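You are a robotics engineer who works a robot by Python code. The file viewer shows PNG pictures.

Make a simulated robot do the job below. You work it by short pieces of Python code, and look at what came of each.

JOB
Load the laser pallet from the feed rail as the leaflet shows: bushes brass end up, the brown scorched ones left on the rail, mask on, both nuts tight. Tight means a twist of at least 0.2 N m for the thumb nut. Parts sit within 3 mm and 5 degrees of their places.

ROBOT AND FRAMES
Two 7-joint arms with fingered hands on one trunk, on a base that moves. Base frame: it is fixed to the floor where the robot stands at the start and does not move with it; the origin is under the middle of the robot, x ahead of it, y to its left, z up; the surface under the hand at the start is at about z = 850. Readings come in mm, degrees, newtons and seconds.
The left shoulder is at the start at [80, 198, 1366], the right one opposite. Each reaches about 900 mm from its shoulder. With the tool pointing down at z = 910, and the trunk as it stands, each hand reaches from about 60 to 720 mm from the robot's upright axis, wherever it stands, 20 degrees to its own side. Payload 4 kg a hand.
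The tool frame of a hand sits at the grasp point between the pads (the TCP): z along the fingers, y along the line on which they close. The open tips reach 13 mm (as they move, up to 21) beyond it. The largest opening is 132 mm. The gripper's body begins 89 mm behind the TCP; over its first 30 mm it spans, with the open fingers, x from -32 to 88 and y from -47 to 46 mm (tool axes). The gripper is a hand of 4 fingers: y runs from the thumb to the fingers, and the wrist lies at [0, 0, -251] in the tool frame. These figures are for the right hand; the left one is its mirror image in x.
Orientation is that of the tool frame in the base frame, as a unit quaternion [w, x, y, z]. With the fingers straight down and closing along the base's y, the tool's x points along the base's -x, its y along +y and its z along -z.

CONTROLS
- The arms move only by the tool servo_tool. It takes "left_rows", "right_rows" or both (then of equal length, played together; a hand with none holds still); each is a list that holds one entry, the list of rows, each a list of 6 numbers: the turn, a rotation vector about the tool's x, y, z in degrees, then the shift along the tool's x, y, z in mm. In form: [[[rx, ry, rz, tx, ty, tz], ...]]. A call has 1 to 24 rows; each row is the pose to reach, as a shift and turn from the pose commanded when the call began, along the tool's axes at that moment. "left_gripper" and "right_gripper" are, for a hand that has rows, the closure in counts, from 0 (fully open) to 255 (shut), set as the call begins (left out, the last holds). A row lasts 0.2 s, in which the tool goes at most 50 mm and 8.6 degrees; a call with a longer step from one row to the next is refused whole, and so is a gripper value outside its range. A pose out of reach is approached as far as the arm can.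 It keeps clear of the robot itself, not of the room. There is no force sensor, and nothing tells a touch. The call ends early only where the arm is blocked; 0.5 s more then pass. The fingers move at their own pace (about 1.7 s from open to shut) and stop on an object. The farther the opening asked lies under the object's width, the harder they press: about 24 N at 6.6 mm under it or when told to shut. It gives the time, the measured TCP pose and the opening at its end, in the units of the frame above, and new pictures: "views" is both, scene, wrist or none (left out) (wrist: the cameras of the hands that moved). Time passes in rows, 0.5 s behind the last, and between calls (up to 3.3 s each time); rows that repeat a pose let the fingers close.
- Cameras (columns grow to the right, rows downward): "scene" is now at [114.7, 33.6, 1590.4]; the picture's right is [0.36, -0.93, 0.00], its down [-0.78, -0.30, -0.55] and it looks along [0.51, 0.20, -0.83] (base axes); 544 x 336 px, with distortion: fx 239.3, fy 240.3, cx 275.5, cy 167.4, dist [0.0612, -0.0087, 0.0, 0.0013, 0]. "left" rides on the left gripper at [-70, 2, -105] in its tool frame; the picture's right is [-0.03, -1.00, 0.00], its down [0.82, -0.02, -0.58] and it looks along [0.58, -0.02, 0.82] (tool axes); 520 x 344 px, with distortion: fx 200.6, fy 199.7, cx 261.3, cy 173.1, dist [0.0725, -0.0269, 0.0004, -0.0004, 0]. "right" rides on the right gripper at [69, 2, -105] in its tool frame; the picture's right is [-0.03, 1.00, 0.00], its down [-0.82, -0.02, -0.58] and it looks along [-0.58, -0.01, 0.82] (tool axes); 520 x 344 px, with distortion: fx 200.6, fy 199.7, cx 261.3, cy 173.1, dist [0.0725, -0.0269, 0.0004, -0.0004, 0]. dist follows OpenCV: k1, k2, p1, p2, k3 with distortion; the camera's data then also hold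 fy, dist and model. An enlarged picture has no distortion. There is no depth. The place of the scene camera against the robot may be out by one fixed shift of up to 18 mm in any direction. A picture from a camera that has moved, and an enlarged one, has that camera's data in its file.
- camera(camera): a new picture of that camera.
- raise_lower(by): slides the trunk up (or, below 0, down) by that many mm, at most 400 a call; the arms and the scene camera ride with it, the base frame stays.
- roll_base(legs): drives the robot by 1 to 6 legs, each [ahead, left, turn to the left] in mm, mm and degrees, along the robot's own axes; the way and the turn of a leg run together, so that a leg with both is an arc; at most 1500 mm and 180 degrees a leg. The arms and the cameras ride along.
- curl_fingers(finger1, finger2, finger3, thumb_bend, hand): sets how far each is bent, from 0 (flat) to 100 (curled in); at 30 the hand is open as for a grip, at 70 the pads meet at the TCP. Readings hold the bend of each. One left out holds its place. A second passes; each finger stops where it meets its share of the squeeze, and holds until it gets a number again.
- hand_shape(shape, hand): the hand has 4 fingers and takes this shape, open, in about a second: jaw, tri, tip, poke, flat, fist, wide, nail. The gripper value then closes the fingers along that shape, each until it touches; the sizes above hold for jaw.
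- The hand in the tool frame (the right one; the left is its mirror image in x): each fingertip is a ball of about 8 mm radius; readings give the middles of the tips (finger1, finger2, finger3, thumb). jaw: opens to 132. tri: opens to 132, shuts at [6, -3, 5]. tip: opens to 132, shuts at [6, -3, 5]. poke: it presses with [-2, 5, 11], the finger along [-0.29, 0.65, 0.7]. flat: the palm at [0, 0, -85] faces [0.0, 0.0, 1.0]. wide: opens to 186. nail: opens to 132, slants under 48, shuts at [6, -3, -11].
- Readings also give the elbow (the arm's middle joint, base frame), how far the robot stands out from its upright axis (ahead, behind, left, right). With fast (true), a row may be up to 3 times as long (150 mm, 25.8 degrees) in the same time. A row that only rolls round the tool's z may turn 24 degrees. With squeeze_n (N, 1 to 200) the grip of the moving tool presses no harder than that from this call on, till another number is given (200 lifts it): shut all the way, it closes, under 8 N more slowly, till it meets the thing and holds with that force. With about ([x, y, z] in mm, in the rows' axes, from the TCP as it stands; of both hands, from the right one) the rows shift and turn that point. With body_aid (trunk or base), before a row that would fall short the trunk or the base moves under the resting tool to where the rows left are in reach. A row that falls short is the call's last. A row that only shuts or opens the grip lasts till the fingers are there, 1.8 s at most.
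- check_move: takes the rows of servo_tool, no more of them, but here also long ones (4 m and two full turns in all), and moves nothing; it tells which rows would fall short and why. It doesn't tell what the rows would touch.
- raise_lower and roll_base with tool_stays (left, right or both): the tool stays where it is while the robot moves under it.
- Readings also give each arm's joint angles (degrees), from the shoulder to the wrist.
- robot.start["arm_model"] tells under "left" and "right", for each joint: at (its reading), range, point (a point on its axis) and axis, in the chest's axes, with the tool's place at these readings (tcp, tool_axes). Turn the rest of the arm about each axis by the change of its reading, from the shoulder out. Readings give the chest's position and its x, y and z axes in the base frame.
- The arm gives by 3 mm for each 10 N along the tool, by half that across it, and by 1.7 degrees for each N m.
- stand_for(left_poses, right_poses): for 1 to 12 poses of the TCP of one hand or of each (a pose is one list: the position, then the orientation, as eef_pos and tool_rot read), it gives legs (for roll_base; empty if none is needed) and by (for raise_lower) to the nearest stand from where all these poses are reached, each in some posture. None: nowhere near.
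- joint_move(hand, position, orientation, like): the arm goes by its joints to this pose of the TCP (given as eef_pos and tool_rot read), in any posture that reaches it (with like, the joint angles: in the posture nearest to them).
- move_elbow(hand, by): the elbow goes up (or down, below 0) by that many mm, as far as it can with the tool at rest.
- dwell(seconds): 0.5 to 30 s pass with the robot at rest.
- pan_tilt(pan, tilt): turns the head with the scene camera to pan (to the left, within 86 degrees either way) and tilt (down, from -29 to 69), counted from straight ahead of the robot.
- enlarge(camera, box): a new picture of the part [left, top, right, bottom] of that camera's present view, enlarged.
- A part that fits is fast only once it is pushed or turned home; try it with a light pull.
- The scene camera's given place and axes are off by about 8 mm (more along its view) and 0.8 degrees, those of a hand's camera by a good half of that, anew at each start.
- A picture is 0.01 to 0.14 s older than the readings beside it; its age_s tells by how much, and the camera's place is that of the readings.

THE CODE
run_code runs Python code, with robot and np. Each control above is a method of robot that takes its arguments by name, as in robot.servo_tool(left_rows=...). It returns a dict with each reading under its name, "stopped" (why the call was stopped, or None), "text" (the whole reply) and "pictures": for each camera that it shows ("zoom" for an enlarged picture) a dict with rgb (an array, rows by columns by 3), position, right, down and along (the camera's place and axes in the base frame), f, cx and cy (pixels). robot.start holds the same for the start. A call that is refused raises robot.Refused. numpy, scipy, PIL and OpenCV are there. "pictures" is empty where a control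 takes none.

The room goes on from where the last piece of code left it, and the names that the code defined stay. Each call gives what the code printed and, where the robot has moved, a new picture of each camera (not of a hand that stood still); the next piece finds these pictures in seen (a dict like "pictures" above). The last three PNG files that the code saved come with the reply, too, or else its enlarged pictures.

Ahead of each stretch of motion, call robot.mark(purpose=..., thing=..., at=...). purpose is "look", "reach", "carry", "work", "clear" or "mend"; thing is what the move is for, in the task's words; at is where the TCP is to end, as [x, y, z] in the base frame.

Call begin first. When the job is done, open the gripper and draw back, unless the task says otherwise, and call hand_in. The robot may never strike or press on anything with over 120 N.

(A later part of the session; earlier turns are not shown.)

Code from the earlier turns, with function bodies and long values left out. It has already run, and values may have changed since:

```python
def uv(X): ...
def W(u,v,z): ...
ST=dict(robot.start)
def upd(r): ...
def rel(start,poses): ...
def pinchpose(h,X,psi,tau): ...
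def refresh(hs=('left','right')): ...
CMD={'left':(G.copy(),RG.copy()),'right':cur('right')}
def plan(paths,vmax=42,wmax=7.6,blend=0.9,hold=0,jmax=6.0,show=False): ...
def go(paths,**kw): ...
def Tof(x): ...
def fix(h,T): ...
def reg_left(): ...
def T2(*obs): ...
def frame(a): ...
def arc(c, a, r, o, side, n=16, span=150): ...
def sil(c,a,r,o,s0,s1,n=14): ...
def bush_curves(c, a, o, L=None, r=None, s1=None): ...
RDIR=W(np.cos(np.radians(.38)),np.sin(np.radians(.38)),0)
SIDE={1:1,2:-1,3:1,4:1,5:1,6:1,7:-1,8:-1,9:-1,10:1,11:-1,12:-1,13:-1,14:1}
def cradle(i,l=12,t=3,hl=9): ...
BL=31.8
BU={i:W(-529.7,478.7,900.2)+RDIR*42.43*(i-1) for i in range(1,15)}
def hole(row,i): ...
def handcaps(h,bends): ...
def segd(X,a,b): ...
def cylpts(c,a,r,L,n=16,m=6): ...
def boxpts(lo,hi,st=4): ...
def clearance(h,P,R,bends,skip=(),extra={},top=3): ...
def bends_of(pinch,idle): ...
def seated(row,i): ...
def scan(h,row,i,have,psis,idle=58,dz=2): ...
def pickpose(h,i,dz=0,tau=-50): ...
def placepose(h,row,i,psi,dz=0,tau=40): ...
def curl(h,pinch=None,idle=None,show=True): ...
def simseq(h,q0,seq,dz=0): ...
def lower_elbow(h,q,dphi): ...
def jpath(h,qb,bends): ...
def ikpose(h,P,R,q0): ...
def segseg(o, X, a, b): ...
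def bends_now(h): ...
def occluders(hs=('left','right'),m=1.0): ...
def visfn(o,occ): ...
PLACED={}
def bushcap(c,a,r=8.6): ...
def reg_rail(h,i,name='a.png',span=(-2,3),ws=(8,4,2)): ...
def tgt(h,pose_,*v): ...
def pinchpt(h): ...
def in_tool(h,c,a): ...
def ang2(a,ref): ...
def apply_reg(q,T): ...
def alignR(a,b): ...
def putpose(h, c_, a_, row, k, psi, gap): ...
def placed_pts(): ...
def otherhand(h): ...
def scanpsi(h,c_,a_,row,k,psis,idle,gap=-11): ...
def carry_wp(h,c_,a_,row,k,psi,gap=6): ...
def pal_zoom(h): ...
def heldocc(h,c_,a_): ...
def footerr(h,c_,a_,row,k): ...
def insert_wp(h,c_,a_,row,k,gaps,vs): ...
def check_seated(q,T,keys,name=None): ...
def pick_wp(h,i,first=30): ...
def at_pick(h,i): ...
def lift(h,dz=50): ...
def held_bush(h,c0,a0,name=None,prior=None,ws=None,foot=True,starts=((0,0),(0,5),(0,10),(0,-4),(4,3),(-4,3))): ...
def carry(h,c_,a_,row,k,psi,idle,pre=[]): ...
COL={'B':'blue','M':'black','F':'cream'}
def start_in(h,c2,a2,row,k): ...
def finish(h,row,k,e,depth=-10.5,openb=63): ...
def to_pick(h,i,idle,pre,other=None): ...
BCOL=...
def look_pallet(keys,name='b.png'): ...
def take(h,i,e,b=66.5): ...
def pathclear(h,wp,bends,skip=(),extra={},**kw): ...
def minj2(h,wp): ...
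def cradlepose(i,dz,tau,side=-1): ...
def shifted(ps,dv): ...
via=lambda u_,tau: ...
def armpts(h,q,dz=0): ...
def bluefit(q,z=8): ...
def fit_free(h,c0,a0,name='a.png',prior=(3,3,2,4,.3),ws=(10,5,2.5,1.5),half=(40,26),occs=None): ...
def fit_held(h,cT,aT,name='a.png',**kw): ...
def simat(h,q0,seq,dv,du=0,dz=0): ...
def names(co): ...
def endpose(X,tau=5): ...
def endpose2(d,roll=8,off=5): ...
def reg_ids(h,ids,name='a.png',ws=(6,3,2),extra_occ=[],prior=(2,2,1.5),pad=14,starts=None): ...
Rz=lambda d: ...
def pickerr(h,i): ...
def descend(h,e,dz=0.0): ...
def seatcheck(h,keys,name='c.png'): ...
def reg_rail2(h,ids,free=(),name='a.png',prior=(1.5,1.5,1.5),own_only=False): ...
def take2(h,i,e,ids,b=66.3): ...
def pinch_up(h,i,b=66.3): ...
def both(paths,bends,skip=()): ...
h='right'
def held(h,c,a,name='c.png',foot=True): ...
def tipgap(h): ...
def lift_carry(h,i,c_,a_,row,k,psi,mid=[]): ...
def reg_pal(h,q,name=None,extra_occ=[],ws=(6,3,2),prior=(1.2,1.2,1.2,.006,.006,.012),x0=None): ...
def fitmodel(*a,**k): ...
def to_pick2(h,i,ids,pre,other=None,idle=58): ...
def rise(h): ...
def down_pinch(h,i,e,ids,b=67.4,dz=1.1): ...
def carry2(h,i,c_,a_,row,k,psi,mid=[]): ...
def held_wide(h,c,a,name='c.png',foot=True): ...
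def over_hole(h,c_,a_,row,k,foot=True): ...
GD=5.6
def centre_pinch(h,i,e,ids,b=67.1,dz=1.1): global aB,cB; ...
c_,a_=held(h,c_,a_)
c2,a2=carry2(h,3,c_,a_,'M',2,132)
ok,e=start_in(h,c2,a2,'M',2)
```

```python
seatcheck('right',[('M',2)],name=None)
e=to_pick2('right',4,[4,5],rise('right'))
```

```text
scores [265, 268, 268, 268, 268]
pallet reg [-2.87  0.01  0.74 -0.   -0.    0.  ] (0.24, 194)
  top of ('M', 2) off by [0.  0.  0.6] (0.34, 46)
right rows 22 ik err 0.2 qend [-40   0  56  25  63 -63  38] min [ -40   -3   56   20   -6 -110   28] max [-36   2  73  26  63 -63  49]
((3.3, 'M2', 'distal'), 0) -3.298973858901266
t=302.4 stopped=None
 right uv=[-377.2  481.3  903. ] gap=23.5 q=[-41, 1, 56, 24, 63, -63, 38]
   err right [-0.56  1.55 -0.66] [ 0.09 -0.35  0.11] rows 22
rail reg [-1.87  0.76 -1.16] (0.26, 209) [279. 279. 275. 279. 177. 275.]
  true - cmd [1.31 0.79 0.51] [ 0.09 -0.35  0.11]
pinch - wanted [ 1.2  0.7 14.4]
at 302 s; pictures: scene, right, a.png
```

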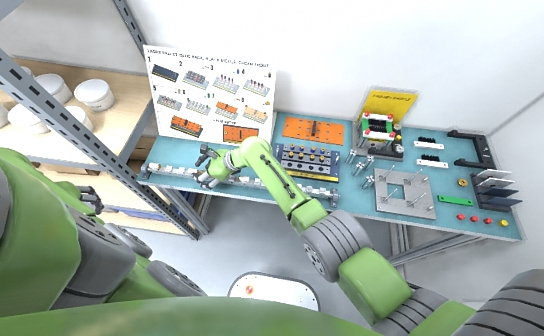

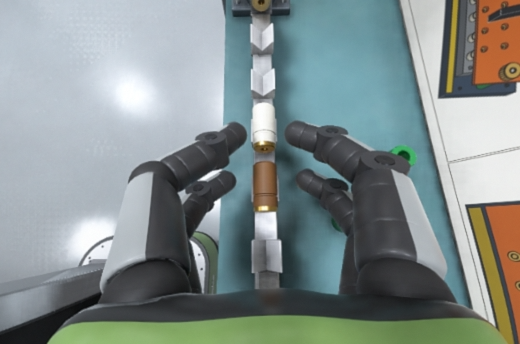

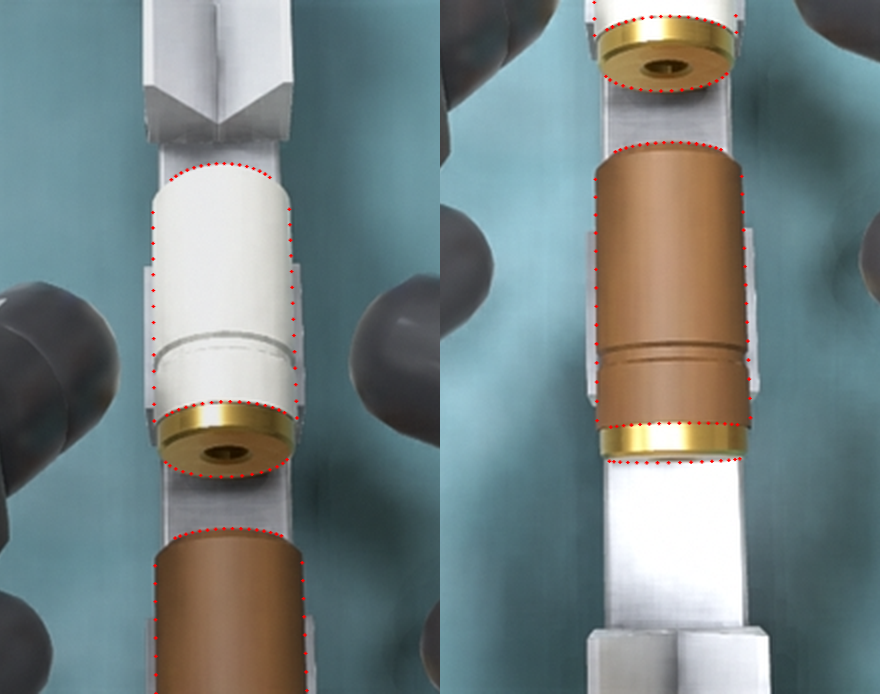

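```python
DRIFT={'right':np.array([0.2,-0.8,0.]),'left':np.array([0,0.5,0.])}
c_,a_=down_pinch(h,4,e+DRIFT[h],[4,5],b=67.1)
```

```text
rail reg [-2.77  1.19  0.12] (0.25, 186) [101. 248. 116. 109. 126. 248.]
  true - cmd [0.77 0.76 1.06] [ 0.16 -0.31  0.08]
pinch - wanted [-0.7  0.5  1.3]
rail reg [-1.86 -0.83 -1.3 ] (0.24, 181) [208. 245. 116. 246. 145. 245.]
  true - cmd [0.83 0.25 1.67] [-0.08  0.08  0.  ]
pinch - wanted [-0.6 -0.6  1.8]
curl right None [66.0, 57.0, 57.0, 67.0] [[17.9, 14.4, 6.0], [-17.8, 29.7, 6.2], [-18.3, -30.5, 6.3], [18.7, -12.6, 5.3]]
gap 11.5
held bush d(axial,y,normal,tilt y,tilt n) [-0.27  0.48  0.37  1.6   1.54] score 93 of 110 [0.2, -0.0, 0.2, 0.1, 0.4, -0.1, 0.1]
held bush d(axial,y,normal,tilt y,tilt n) [0.02 0.02 0.06 0.04 0.05] score 94 of 110 [-0.0, -0.0, 0.1, 0.0, 0.6, -0.0, 0.1]
in tool [23.1  0.8 13.8] [-35.5   1.6 -44.9]
at 305 s; pictures: scene, right, d.png, c.png
```

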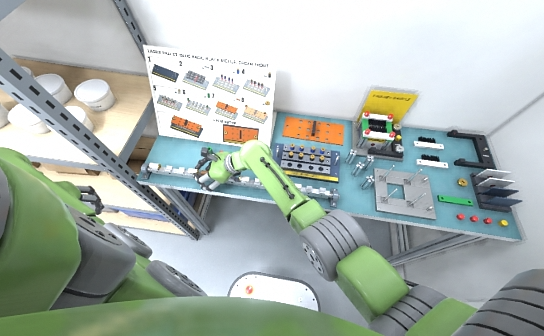

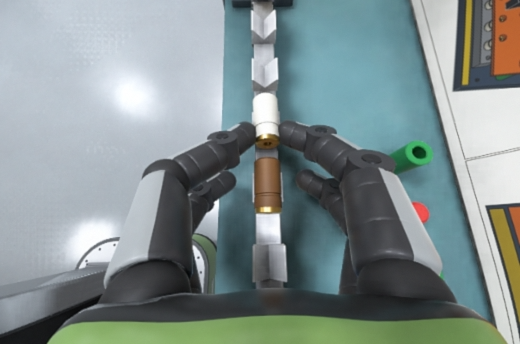

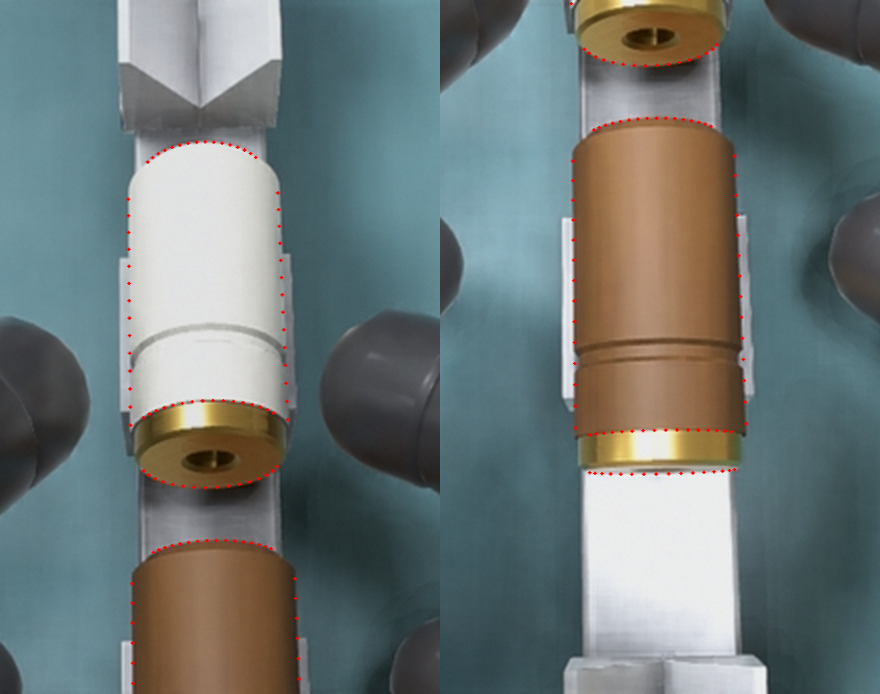

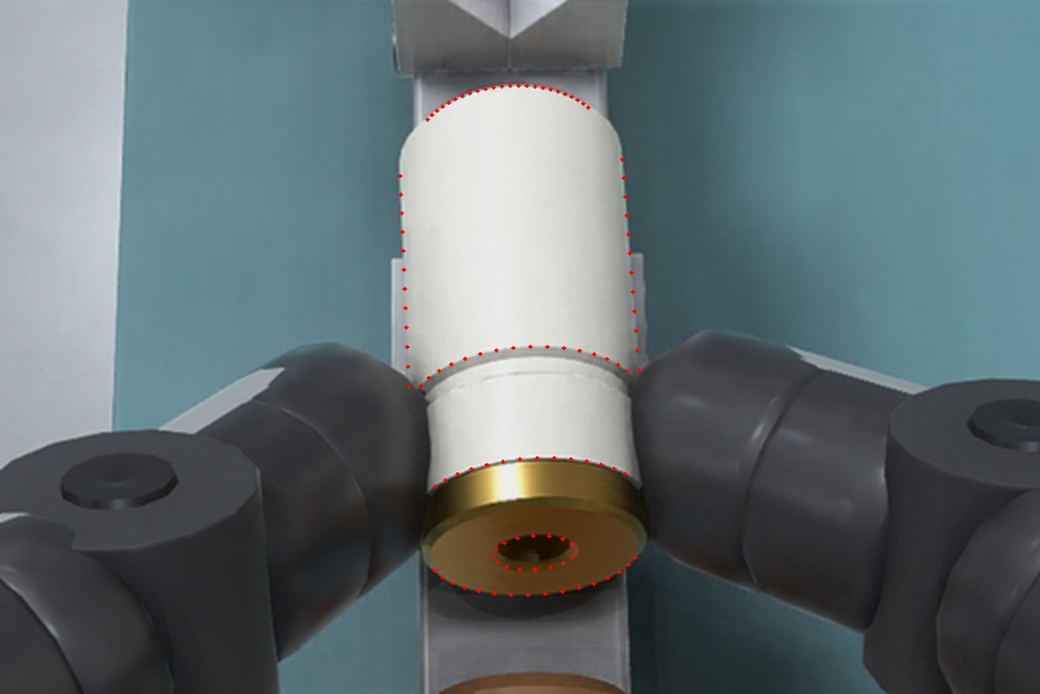

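```python
g=tipgap(h);c_,a_=held(h,c_,a_)
assert g<12.6 and held_bush.score>50
c2,a2=carry2(h,4,c_,a_,'F',4,150)
```

```text
tip gap 10.0
held bush d(axial,y,normal,tilt y,tilt n) [ 0.02 -0.    0.04  0.    0.02] score 95 of 110 [-0.0, -0.0, 0.1, -0.0, 0.5, -0.0, 0.1]
held bush d(axial,y,normal,tilt y,tilt n) [0.01 0.   0.01 0.   0.01] score 95 of 110 [-0.0, -0.0, 0.0, -0.0, 0.5, -0.0, 0.1]
in tool [23.2  0.8 13.7] [-35.5   1.6 -44.9]
minj2 -36.45394709855386
right rows 25 ik err 0.2 qend [-28 -35  75  53  -7 -87  -2] min [ -41  -36   53   24   -7 -106   -2] max [-28   2  84  56  64 -61  45]
((9.7, 'b5', 'distal'), 0)
t=311.3 stopped=None
 right uv=[ 17.6 580.1 925.9] gap=11.0 q=[-29, -34, 76, 52, -8, -87, -1]
   err right [-1.85  1.37  2.29] [ 0.09 -0.22  0.04] rows 25
held bush d(axial,y,normal,tilt y,tilt n) [-0.33 -0.4   0.03  0.02 -7.27] score 27 of 64 [-0.0, 0.0, -0.3, 0.3, 0.8, 0.3, 0.3]
held bush d(axial,y,normal,tilt y,tilt n) [ 0.1  -0.13 -0.01  0.03 -1.37] score 28 of 65 [-0.9, 0.8, -0.8, -0.2, 0.7, 0.5, -0.0]
in tool [24.4  0.3 12.9] [-41.8   1.7 -39.1]
held bush d(axial,y,normal,tilt y,tilt n) [ 0.03 -0.08 -0.03 -0.26 -0.2 ] score 47 of 85 [-1.4, 0.6, -1.0, -0.9, 2.0, 0.9, 0.0]
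held bush d(axial,y,normal,tilt y,tilt n) [-0.44  0.05 -0.78 -0.11 -0.27] score 48 of 88 [-0.9, 0.4, -1.4, -1.3, 0.6, 0.7, -0.1]
in tool [24.   2.7 14. ] [-40.7   4.8 -40.1]
scores [236, 238, 240, 241, 241]
pallet reg [-1.1   1.43  1.3   0.   -0.    0.  ] (0.2, 171)
  true - cmd [-0.76 -0.06  0.99] [ 0.09 -0.22  0.04]
  foot - hole [-2.71 -1.57  6.42] tilt [0.57 7.61]
at 311 s; pictures: scene, right, c.png, a.png, b.png
```

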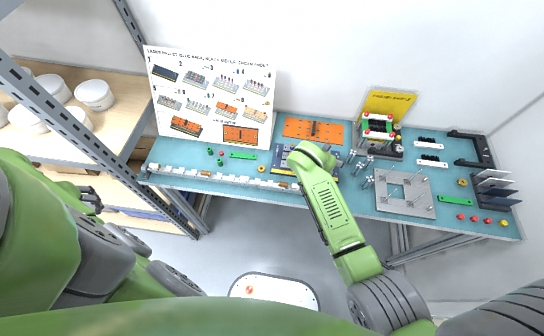

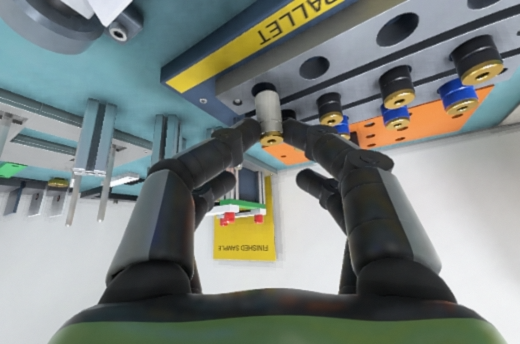

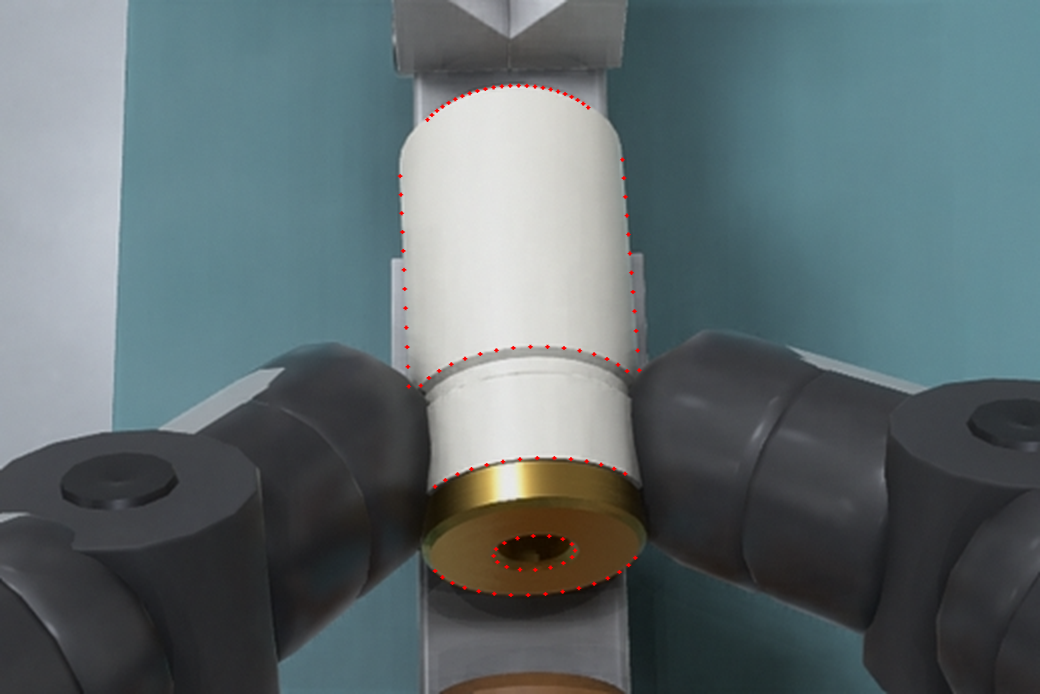

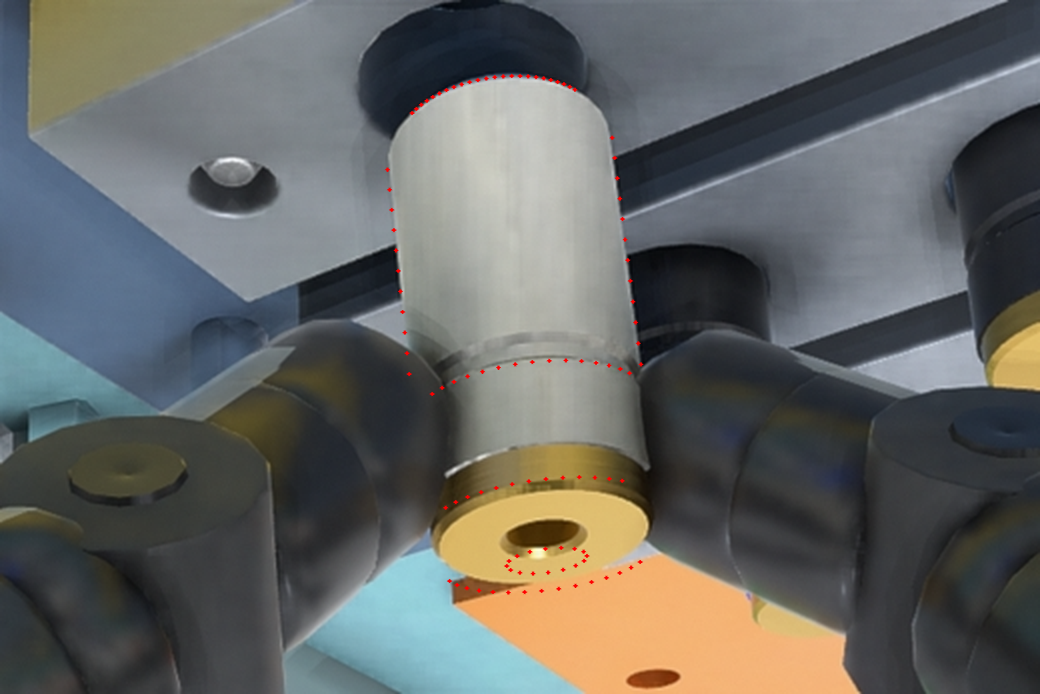

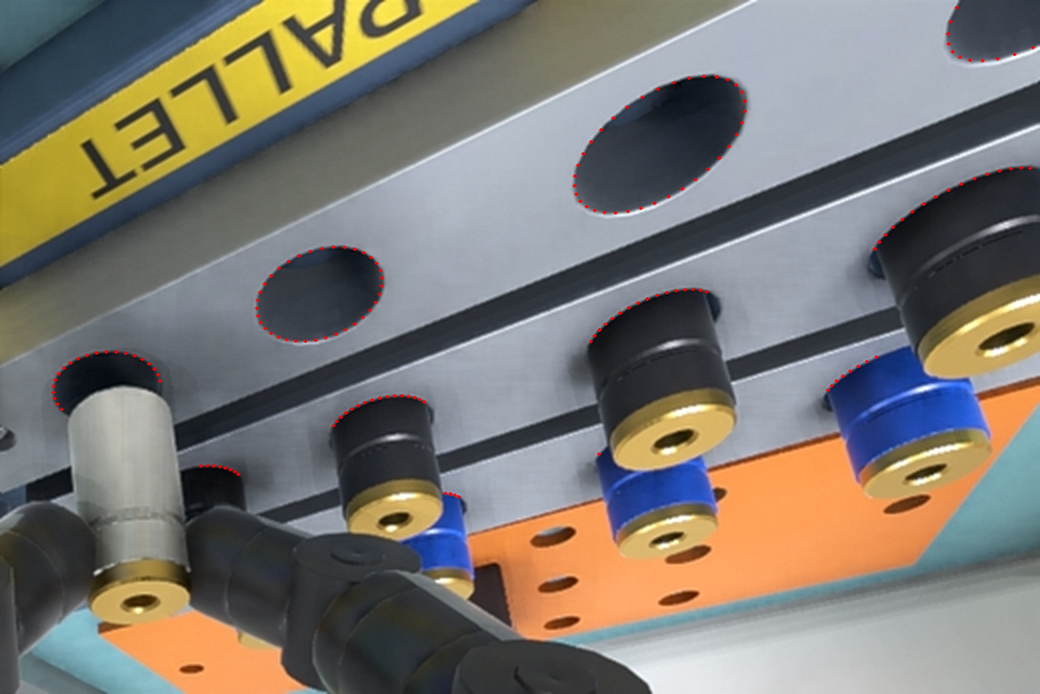

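```python
def held_wide(h,c,a,name='c.png',foot=True,tys=(-14,-7,0,7,14),dys=(-3,0,3),das=(0,-2,2)):
    best=None;import io,contextlib
    for da in das:
      for dy in dys:
        for ty in tys:
            if ty*dy*(1 if h=='right' else 1)==0 and abs(ty)+abs(dy)>7 and len(tys)>3: continue
            a1=a+np.radians(ty)*np.array([0,1.,0]);a1/=np.linalg.norm(a1);p=c+a*(BL/2-GD+da)+[0,dy,0];c1=p-a1*(BL/2-GD)
            with contextlib.redirect_stdout(io.StringIO()): c3,a3=held_bush(h,c1,a1,None,foot=foot,starts=((0,0),(0,5),(0,-5)))
            if best is None or held_bush.score>best[0]: best=(held_bush.score,c3,a3)
    return held(h,best[1],best[2],name,foot)
c2,a2=held_wide(h,c_,a_,'a.png',tys=(3,),dys=(1.5,2.5),das=(-1,-2,-3));tipgap(h)
q=pal_zoom(h);Tp=reg_pal(h,q,None,heldocc(h,c2,a2));fix(h,Tp);footerr(h,c2,a2,'F',4);
```

```text
held bush d(axial,y,normal,tilt y,tilt n) [ 0.02  0.05  0.02  0.12 -0.02] score 80 of 104 [0.3, -0.2, -0.0, 0.2, 0.7, 0.1, -0.1]
held bush d(axial,y,normal,tilt y,tilt n) [ 0.    0.02  0.    0.03 -0.03] score 72 of 104 [0.1, -0.2, -0.1, -0.1, 0.8, 0.2, -0.1]
in tool [24.3  2.7 15.1] [-35.3   4.1 -44.9]
tip gap 10.4
scores [239, 241, 240, 241, 241]
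pallet reg [-1.1   1.45  1.28  0.   -0.    0.  ] (0.2, 171)
  true - cmd [-0.75 -0.08  1.01] [ 0.09 -0.22  0.04]
  foot - hole [-1.64  0.59  5.28] tilt [-2.46  1.03]
at 311 s; pictures: scene, a.png
```

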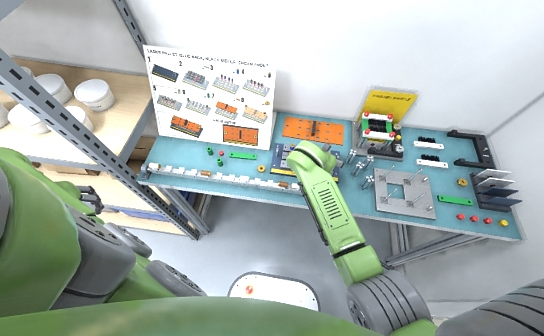

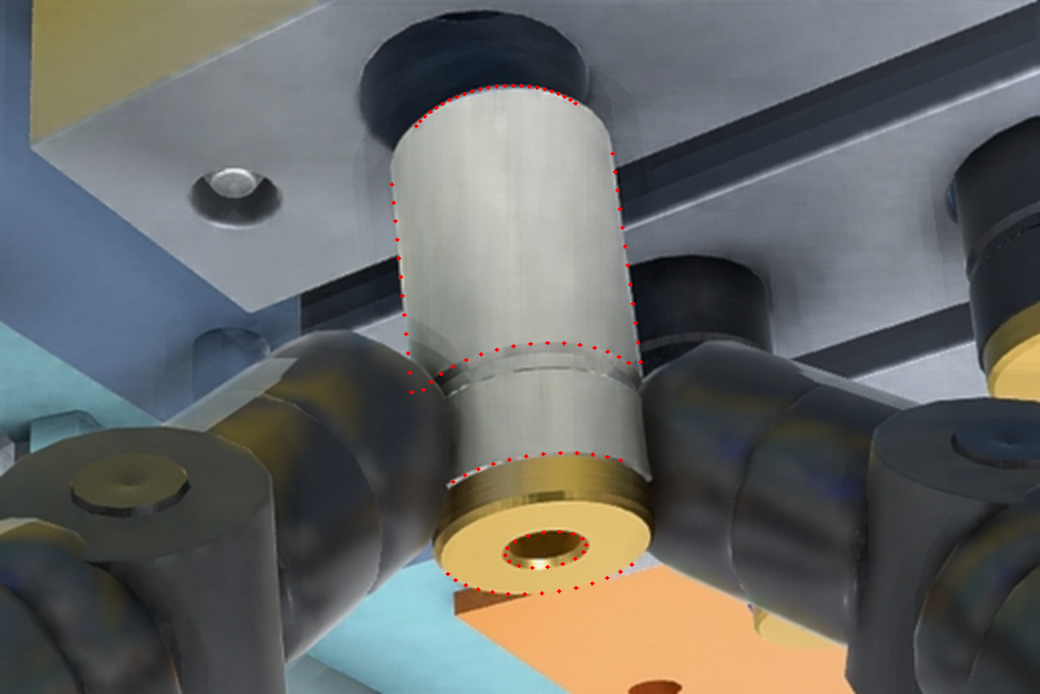

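```python
def finish2(h,row,k,e,c,a,depth=-9.5):
    go({h:[(CMD[h][0]+[0,0,depth-e[2]],CMD[h][1],3)]},blend=0.3,quiet=True)
    robot.mark(purpose='clear',thing=COL[row]+' bush',at=(CMD[h][0]+[0,0,50]).tolist())
    y=(c+a*(BL/2-GD))[1]-(0.3 if h=='right' else -0.5);s=y/1.65 if abs(y)>1.5 else 0
    upd(robot.curl_fingers(hand=h,finger1=round(63-s*0.8,1),thumb_bend=round(63+s*0.4,1)) if s>=0 else robot.curl_fingers(hand=h,finger1=round(63-s*0.4,1),thumb_bend=round(63+s*0.8,1)))
    refresh([h]);PLACED[row,k]=COL[row];print(ST[h+'_fingertips'])
ok,e=start_in(h,c2,a2,'F',4)
if ok: finish2(h,'F',4,e,c2,a2)
```

```text
held bush d(axial,y,normal,tilt y,tilt n) [ 0.02  0.02  0.03 -0.06  0.63] score 60 of 77 [0.5, -0.2, -0.1, 0.1, 0.6, -0.0]
scores [207, 209, 209, 209, 209]
pallet reg [-0.83  0.72  0.97  0.   -0.    0.  ] (0.16, 138)
  true - cmd [-0.66 -0.26  0.12] [-0.21 -0.05  0.06]
  foot - hole [ 0.05 -0.16 -5.81] tilt [-0.09 -0.27]
in the hole
[[17.8, 21.5, 6.0], [-17.8, 29.7, 6.2], [-18.3, -30.5, 6.3], [19.2, -19.3, 4.9]]
at 315 s; pictures: scene, right, a.png
```

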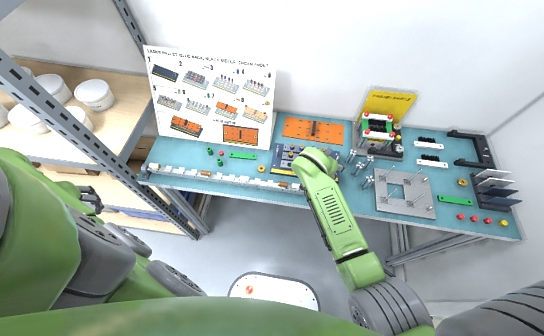

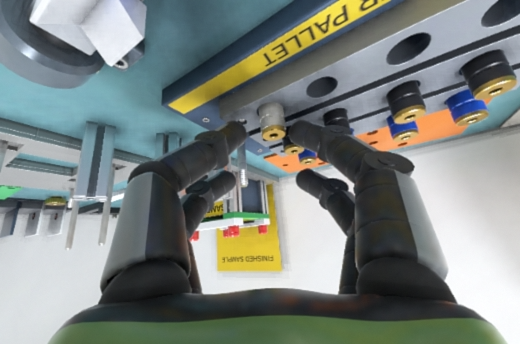

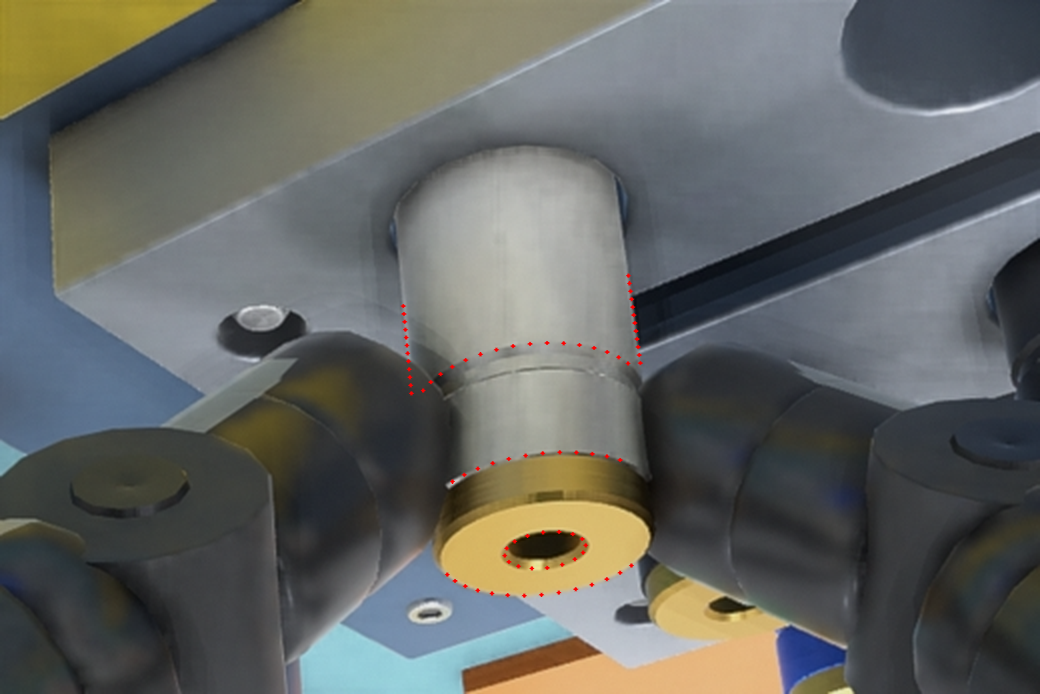

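```python
seatcheck('right',[('F',4)],name=None)
print(ST['trunk travel left (down, up)'],uv(np.array(ST['chest position'])))
for dz in(0,-30,-60):
    simat('right',ST['right_joint angles'],[('1hi',rise('right')+[pickpose('right',1,50)]),('1',[pickpose('right',1)]),('F3',[pickpose('right',1,52),placepose('right','F',3,138,50),placepose('right','F',3,138)])],0,0,dz)
r=robot.check_move(right_rows=[rel(CMD['right'],[rise('right')[1][:2],pickpose('right',1,50),pickpose('right',1,0)])]);print(r['text'])
```

```text
scores [234, 236, 236, 240, 240]
pallet reg [-1.33  0.24  0.65  0.   -0.    0.  ] (0.19, 163)
  top of ('F', 4) off by [-1.1  0.   0.5] (0.23, 47)
[-791.0, 49.0] [ -82.8   54.  1382.2]
   right 1hi [-51  35  28  15  58 -52  41] minj2 -36.0 maxj3 80.0 minj6 -103.0 err 0.2
   right 1 [-51  50   2  15  64 -44  27] minj2 35.0 maxj3 28.0 minj6 -52.0 err 0.1
   right F3 [-36 -20  78  25 -13 -92  23] minj2 -22.0 maxj3 86.0 minj6 -105.0 err 0.1
   right 1hi [-51  31  36  16  56 -56  47] minj2 -38.0 maxj3 84.0 minj6 -108.0 err 0.2
   right 1 [-51  39  21  15  59 -49  37] minj2 31.0 maxj3 36.0 minj6 -56.0 err 0.0
   right F3 [-36 -21  77  34  -9 -99  21] minj2 -22.0 maxj3 84.0 minj6 -113.0 err 0.1
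   right 1hi [-51  28  43  16  55 -60  52] minj2 -39.0 maxj3 88.0 minj6 -112.0 err 0.2
   right 1 [-51  33  31  16  57 -54  43] minj2 28.0 maxj3 42.0 minj6 -60.0 err 0.0
   right F3 [ -36  -22   80   37   -7 -104   20] minj2 -23.0 maxj3 87.0 minj6 -118.0 err 0.1
every row is in reach
right fingertips at the last pose, as now bent (base frame): [[357.0, 628.0, 900.0], [371.0, 608.0, 873.0], [313.0, 593.0, 873.0], [318.0, 618.0, 902.0]]
at 315 s; pictures: scene, 1004_zoom.png
```

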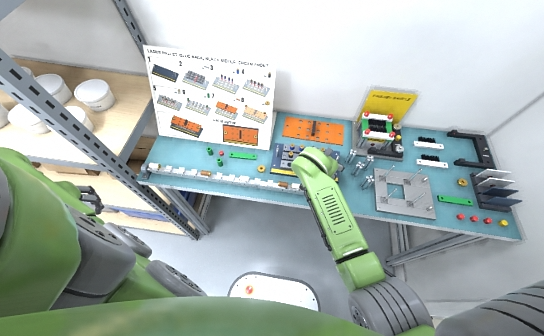

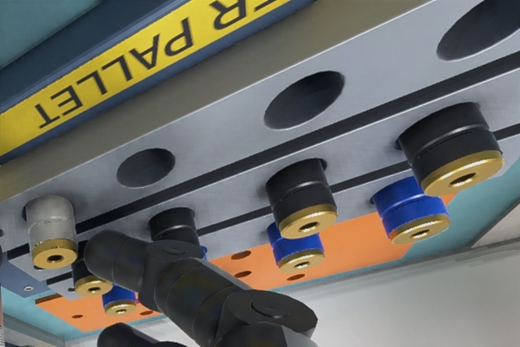

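```python
wp_pre=rise('right')+[pinchpose('right',W(-200,540,965),118,-15)]
e=to_pick2('right',1,[1],wp_pre)
```

```text
right rows 29 ik err 0.2 qend [-51  40  18  14  60 -47  34] min [ -51  -38   18   13   -8 -115   -3] max [-27  40  82  58  60 -47  46]
((0.1, 'F4', 'distal'), 0) -37.632773068072424
Traceback (most recent call last):
  File "code186", line 2, in <module>
    e=to_pick2('right',1,[1],wp_pre)
  File "code167", line 4, in to_pick2
    assert pc[0][0]>1.5 and m2>-39.3
           ^^^^^^^^^^^^^^^^^^^^^^^^^
AssertionError
at 315 s; pictures: none, as the robot has not moved
```

```python
def to_pick2(h,i,ids,pre,other=None):
    wp=pre+[tgt(h,pickpose(h,i,50)),tgt(h,pickpose(h,i,31),13),tgt(h,pickpose(h,i,14),8)]
    pl=plan({h:wp},show=True)[h];ex={**placed_pts(),**({} if other else otherhand(h))}
    cl=[clearance(h,P,R,bends_now(h),(),ex,1)[0] for P,R in pl];m2=minj2(h,wp);print(cl[:3],min(cl[3:]),m2)
    assert min(cl)[0]>0.5 and min(cl[3:])[0]>3 and m2>-39.3
    robot.mark(purpose='reach',thing=BCOL[i]+' bush',at=pickpose(h,i)[0].tolist())
    go({h:wp,**(other or {})})
    reg_rail2(h,ids);return pickerr(h,i)
e=to_pick2('right',1,[1],wp_pre)
```

```text
right rows 29 ik err 0.2 qend [-51  40  18  14  60 -47  34] min [ -51  -38   18   13   -8 -115   -3] max [-27  40  82  58  60 -47  46]
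[(1.9, 'F4', 'distal'), (5.8, 'F4', 'distal'), (14.0, 'F4', 'distal')] (7.8, 'b1', 'distal') -37.632773068072424
t=321.9 stopped=None
 right uv=[-505.4  479.8  904.2] gap=27.1 q=[-51, 39, 19, 14, 60, -47, 34]
   err right [-1.51  0.88  0.55] [-0.06 -0.19 -0.14] rows 29
rail reg [-3.27  0.73 -0.22] (0.25, 67) [48. 66. 59. 48. 46. 89.]
  true - cmd [1.76 0.15 0.77] [-0.06 -0.19 -0.14]
pinch - wanted [ 1.7  0.2 14.7]
at 322 s; pictures: scene, right, a.png
```

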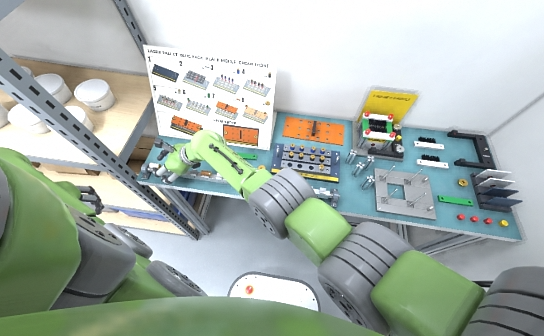

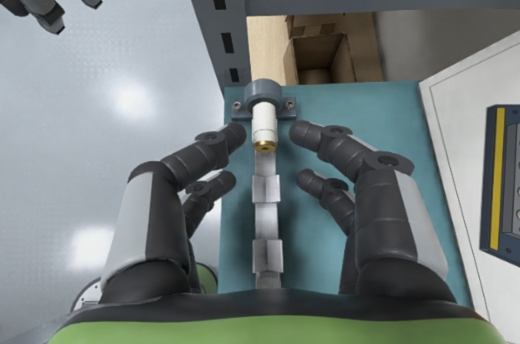

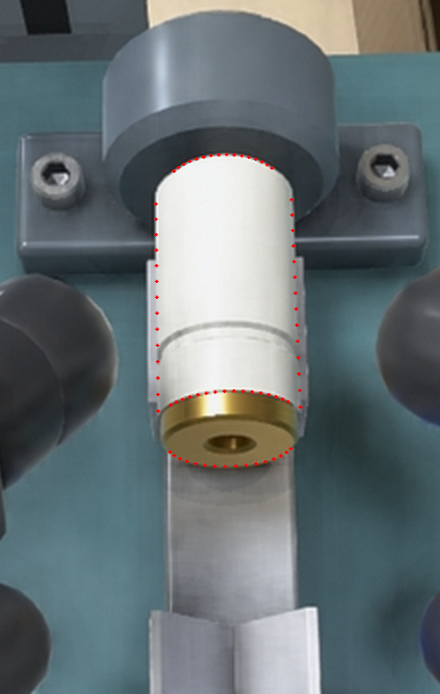

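```python
curl(h,63)
DRIFT['right']=np.array([0,-0.4,0.2])
c_,a_=down_pinch(h,1,e+DRIFT[h],[1],b=67.1,dz=1.0)
```

```text
curl right None [63.0, 57.0, 57.0, 63.0] [[17.6, 19.2, 5.9], [-17.8, 29.7, 6.2], [-18.3, -30.5, 6.3], [18.6, -19.3, 5.5]]
rail reg [-1.89  0.88  1.15] (0.27, 63) [40. 47. 38. 49. 53. 83.]
  true - cmd [1.6  1.12 1.06] [-0.02 -0.27 -0.02]
pinch - wanted [-0.2  1.   0.7]
rail reg [-3.91 -0.19 -0.11] (0.25, 66) [53. 88. 32. 44. 53. 88.]
  true - cmd [1.26 0.86 1.88] [-0.12 -0.22 -0.14]
pinch - wanted [-0.5 -0.3  1.8]
curl right None [67.0, 57.0, 57.0, 67.0] [[18.7, 12.4, 5.2], [-17.8, 29.7, 6.2], [-18.3, -30.5, 6.3], [18.4, -12.6, 6.1]]
gap 11.5
held bush d(axial,y,normal,tilt y,tilt n) [ 0.05 -0.11  0.06 -1.69  0.6 ] score 94 of 105 [0.0, -0.0, 0.0, 0.1, 0.5, -0.1, 0.0]
held bush d(axial,y,normal,tilt y,tilt n) [ 0.02  0.02  0.04 -0.03  0.03] score 96 of 105 [-0.0, -0.1, 0.0, -0.0, 0.5, -0.0, 0.1]
in tool [23.   0.5 13.7] [-36.5  -1.6 -44.1]
at 326 s; pictures: scene, right, d.png, c.png
```

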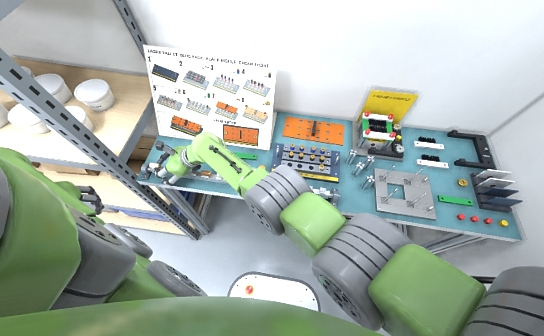

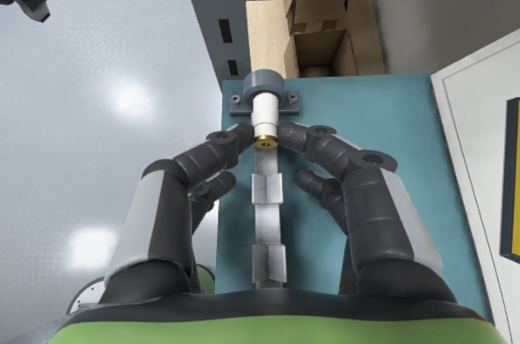

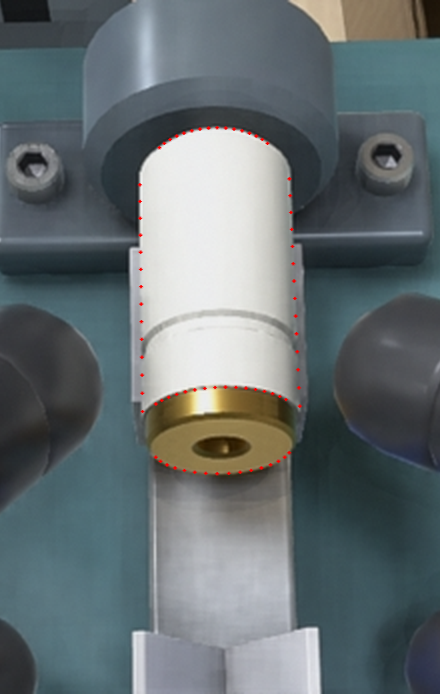

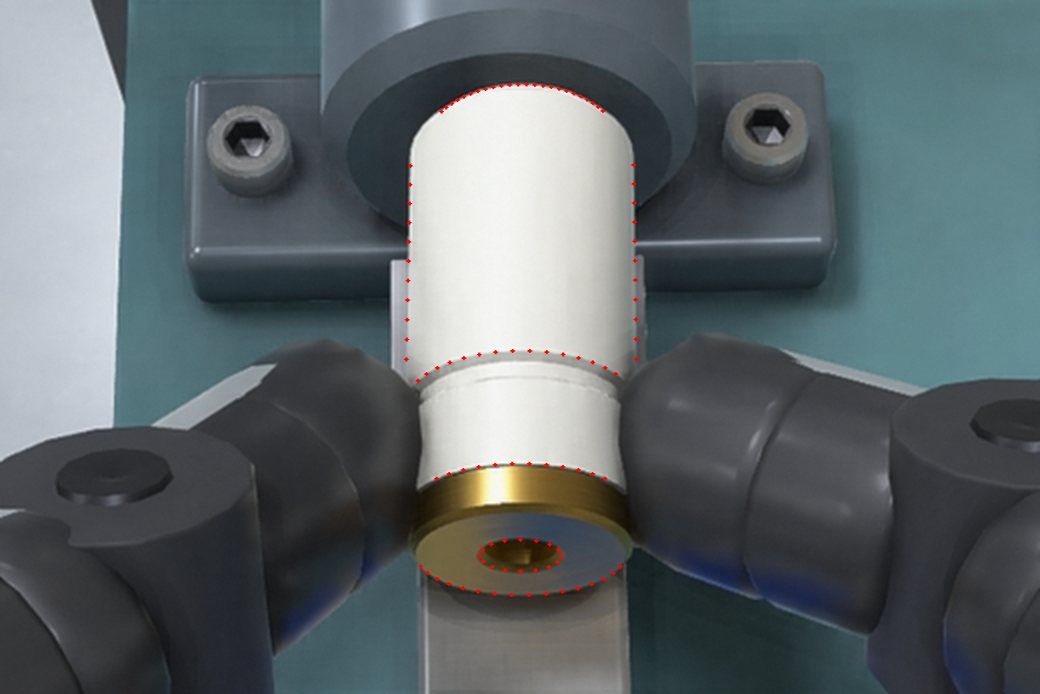

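```python
g=tipgap(h);c_,a_=held(h,c_,a_)
assert g<12.6 and held_bush.score>50
def over_hole(h,c_,a_,row,k,foot=True):
    c2,a2=held(h,c_,a_,'a.png',foot)
    if held_bush.score<62: c2,a2=held_wide(h,c_,a_,'a.png',foot,tys=(-10,0,10),dys=(-2.5,0,2.5),das=(0,-2))
    q=pal_zoom(h);Tp=reg_pal(h,q,'b.png',heldocc(h,c2,a2));fix(h,Tp);footerr(h,c2,a2,row,k)
    return c2,a2
c2,a2=carry2(h,1,c_,a_,'F',3,138,mid=[pinchpose('right',W(-380,535,962),100,-35)])
```

```text
tip gap 9.5
held bush d(axial,y,normal,tilt y,tilt n) [0.01 0.   0.03 0.   0.02] score 96 of 105 [-0.1, -0.1, 0.0, -0.0, 0.5, -0.1, 0.0]
held bush d(axial,y,normal,tilt y,tilt n) [ 0.01 -0.    0.01 -0.    0.01] score 97 of 105 [-0.0, -0.1, -0.0, -0.0, 0.5, -0.1, -0.0]
in tool [23.   0.5 13.6] [-36.5  -1.6 -44.2]
minj2 -22.642129490001963
right rows 27 ik err 0.2 qend [ -36  -21   76   33   -8 -100   21] min [ -51  -22   12   11   -8 -112   20] max [-36  43  82  35  63 -45  47]
((9.5, 'rail', 'distal'), 2)
t=332.9 stopped=None
 right uv=[-15.7 577.3 922.7] gap=10.7 q=[-36, -18, 68, 42, -7, -103, 21]
   err right [-1.04 -0.5  -0.92] [ 0.17 -0.25 -0.07] rows 27
held bush d(axial,y,normal,tilt y,tilt n) [ 0.09  0.18 -0.16  2.93  0.37] score 77 of 105 [0.0, 0.2, -0.4, -0.7, 0.7, 0.3, -0.1]
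held bush d(axial,y,normal,tilt y,tilt n) [-0.11 -0.01 -0.24 -0.   -0.31] score 78 of 105 [-0.0, 0.1, -0.4, -0.8, 0.6, 0.1, -0.1]
in tool [22.7  0.1 13.9] [-36.4   1.3 -44.2]
scores [201, 181, 182, 187, 183]
pallet reg [-0.87 -0.1   0.54 -0.   -0.    0.19] (0.24, 151)
  true - cmd [-0.26 -0.48 -1.45] [ 0.17 -0.25 -0.26]
  foot - hole [ 1.03 -0.81  4.52] tilt [-2.46  1.76]
at 333 s; pictures: scene, right, c.png, a.png, b.png
```

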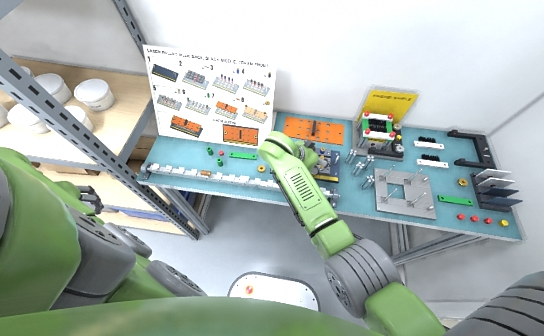

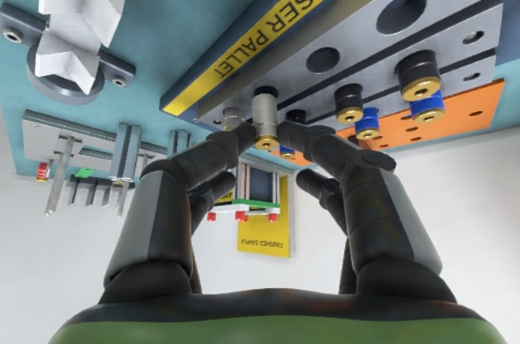

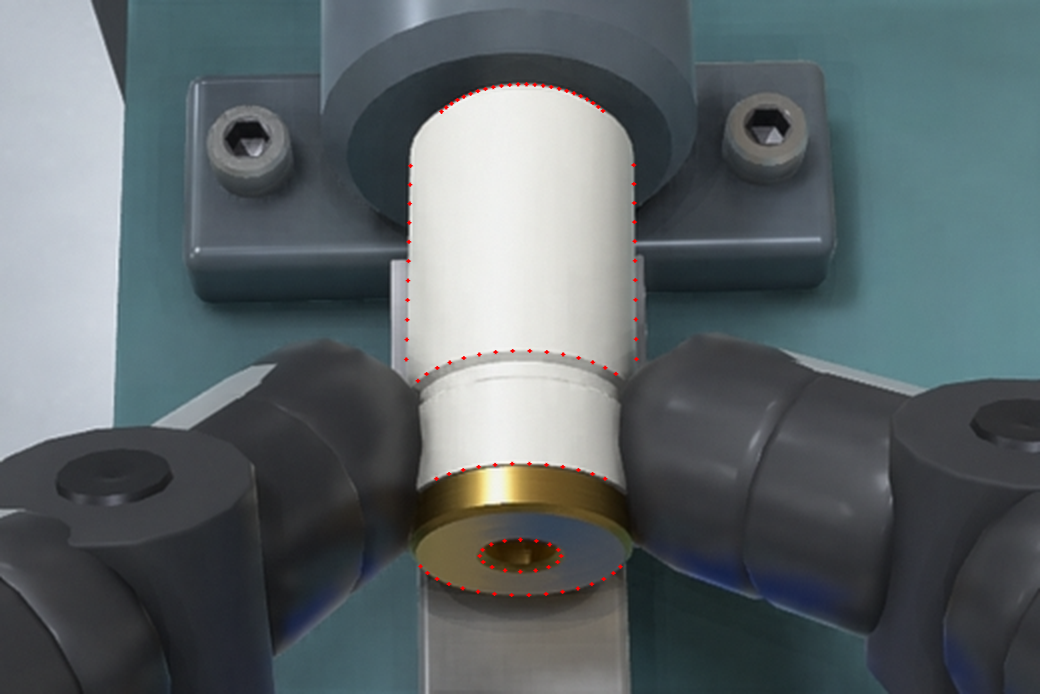

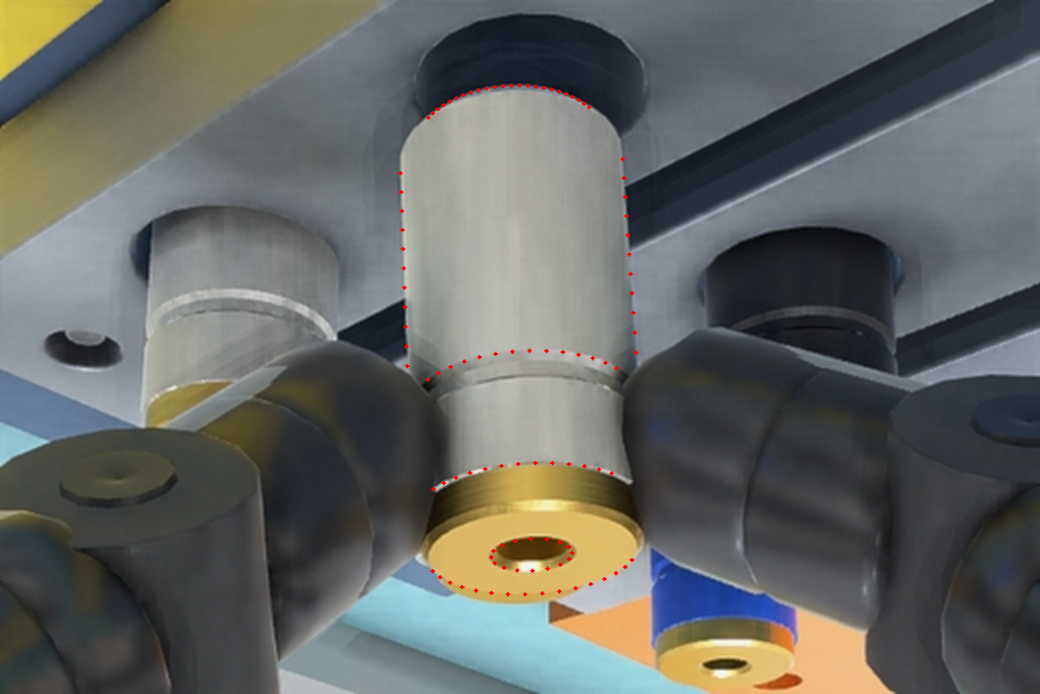

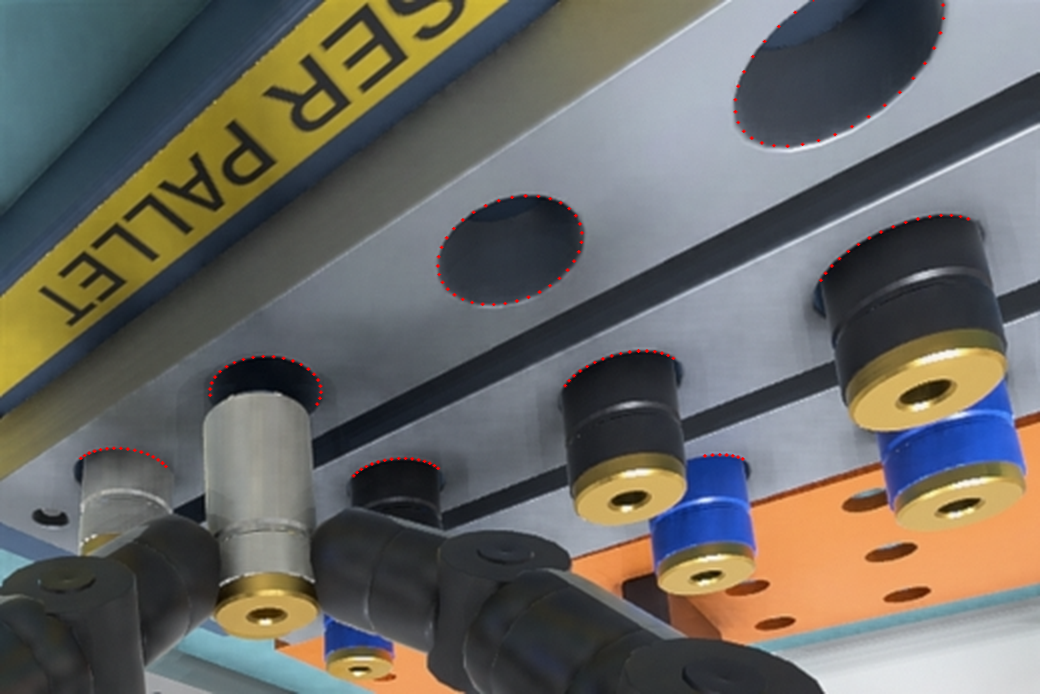

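```python
ok,e=start_in(h,c2,a2,'F',3)
if ok: finish2(h,'F',3,e,c2,a2)
```

```text
held bush d(axial,y,normal,tilt y,tilt n) [0.02 0.02 0.01 0.32 1.21] score 53 of 77 [0.2, -0.2, -0.0, 0.2, 0.6, -0.1]
scores [180, 187, 185, 189, 189]
pallet reg [-1.83  0.73 -0.24 -0.   -0.    0.  ] (0.2, 130)
  true - cmd [-0.91 -0.41 -0.88] [-0.13 -0.24 -0.09]
  foot - hole [-0.17  0.17 -4.38] tilt [-1.05 -0.39]
in the hole
[[17.6, 19.5, 5.8], [-17.8, 29.7, 6.2], [-18.3, -30.5, 6.3], [18.5, -20.7, 4.8]]
at 336 s; pictures: scene, right, a.png
```

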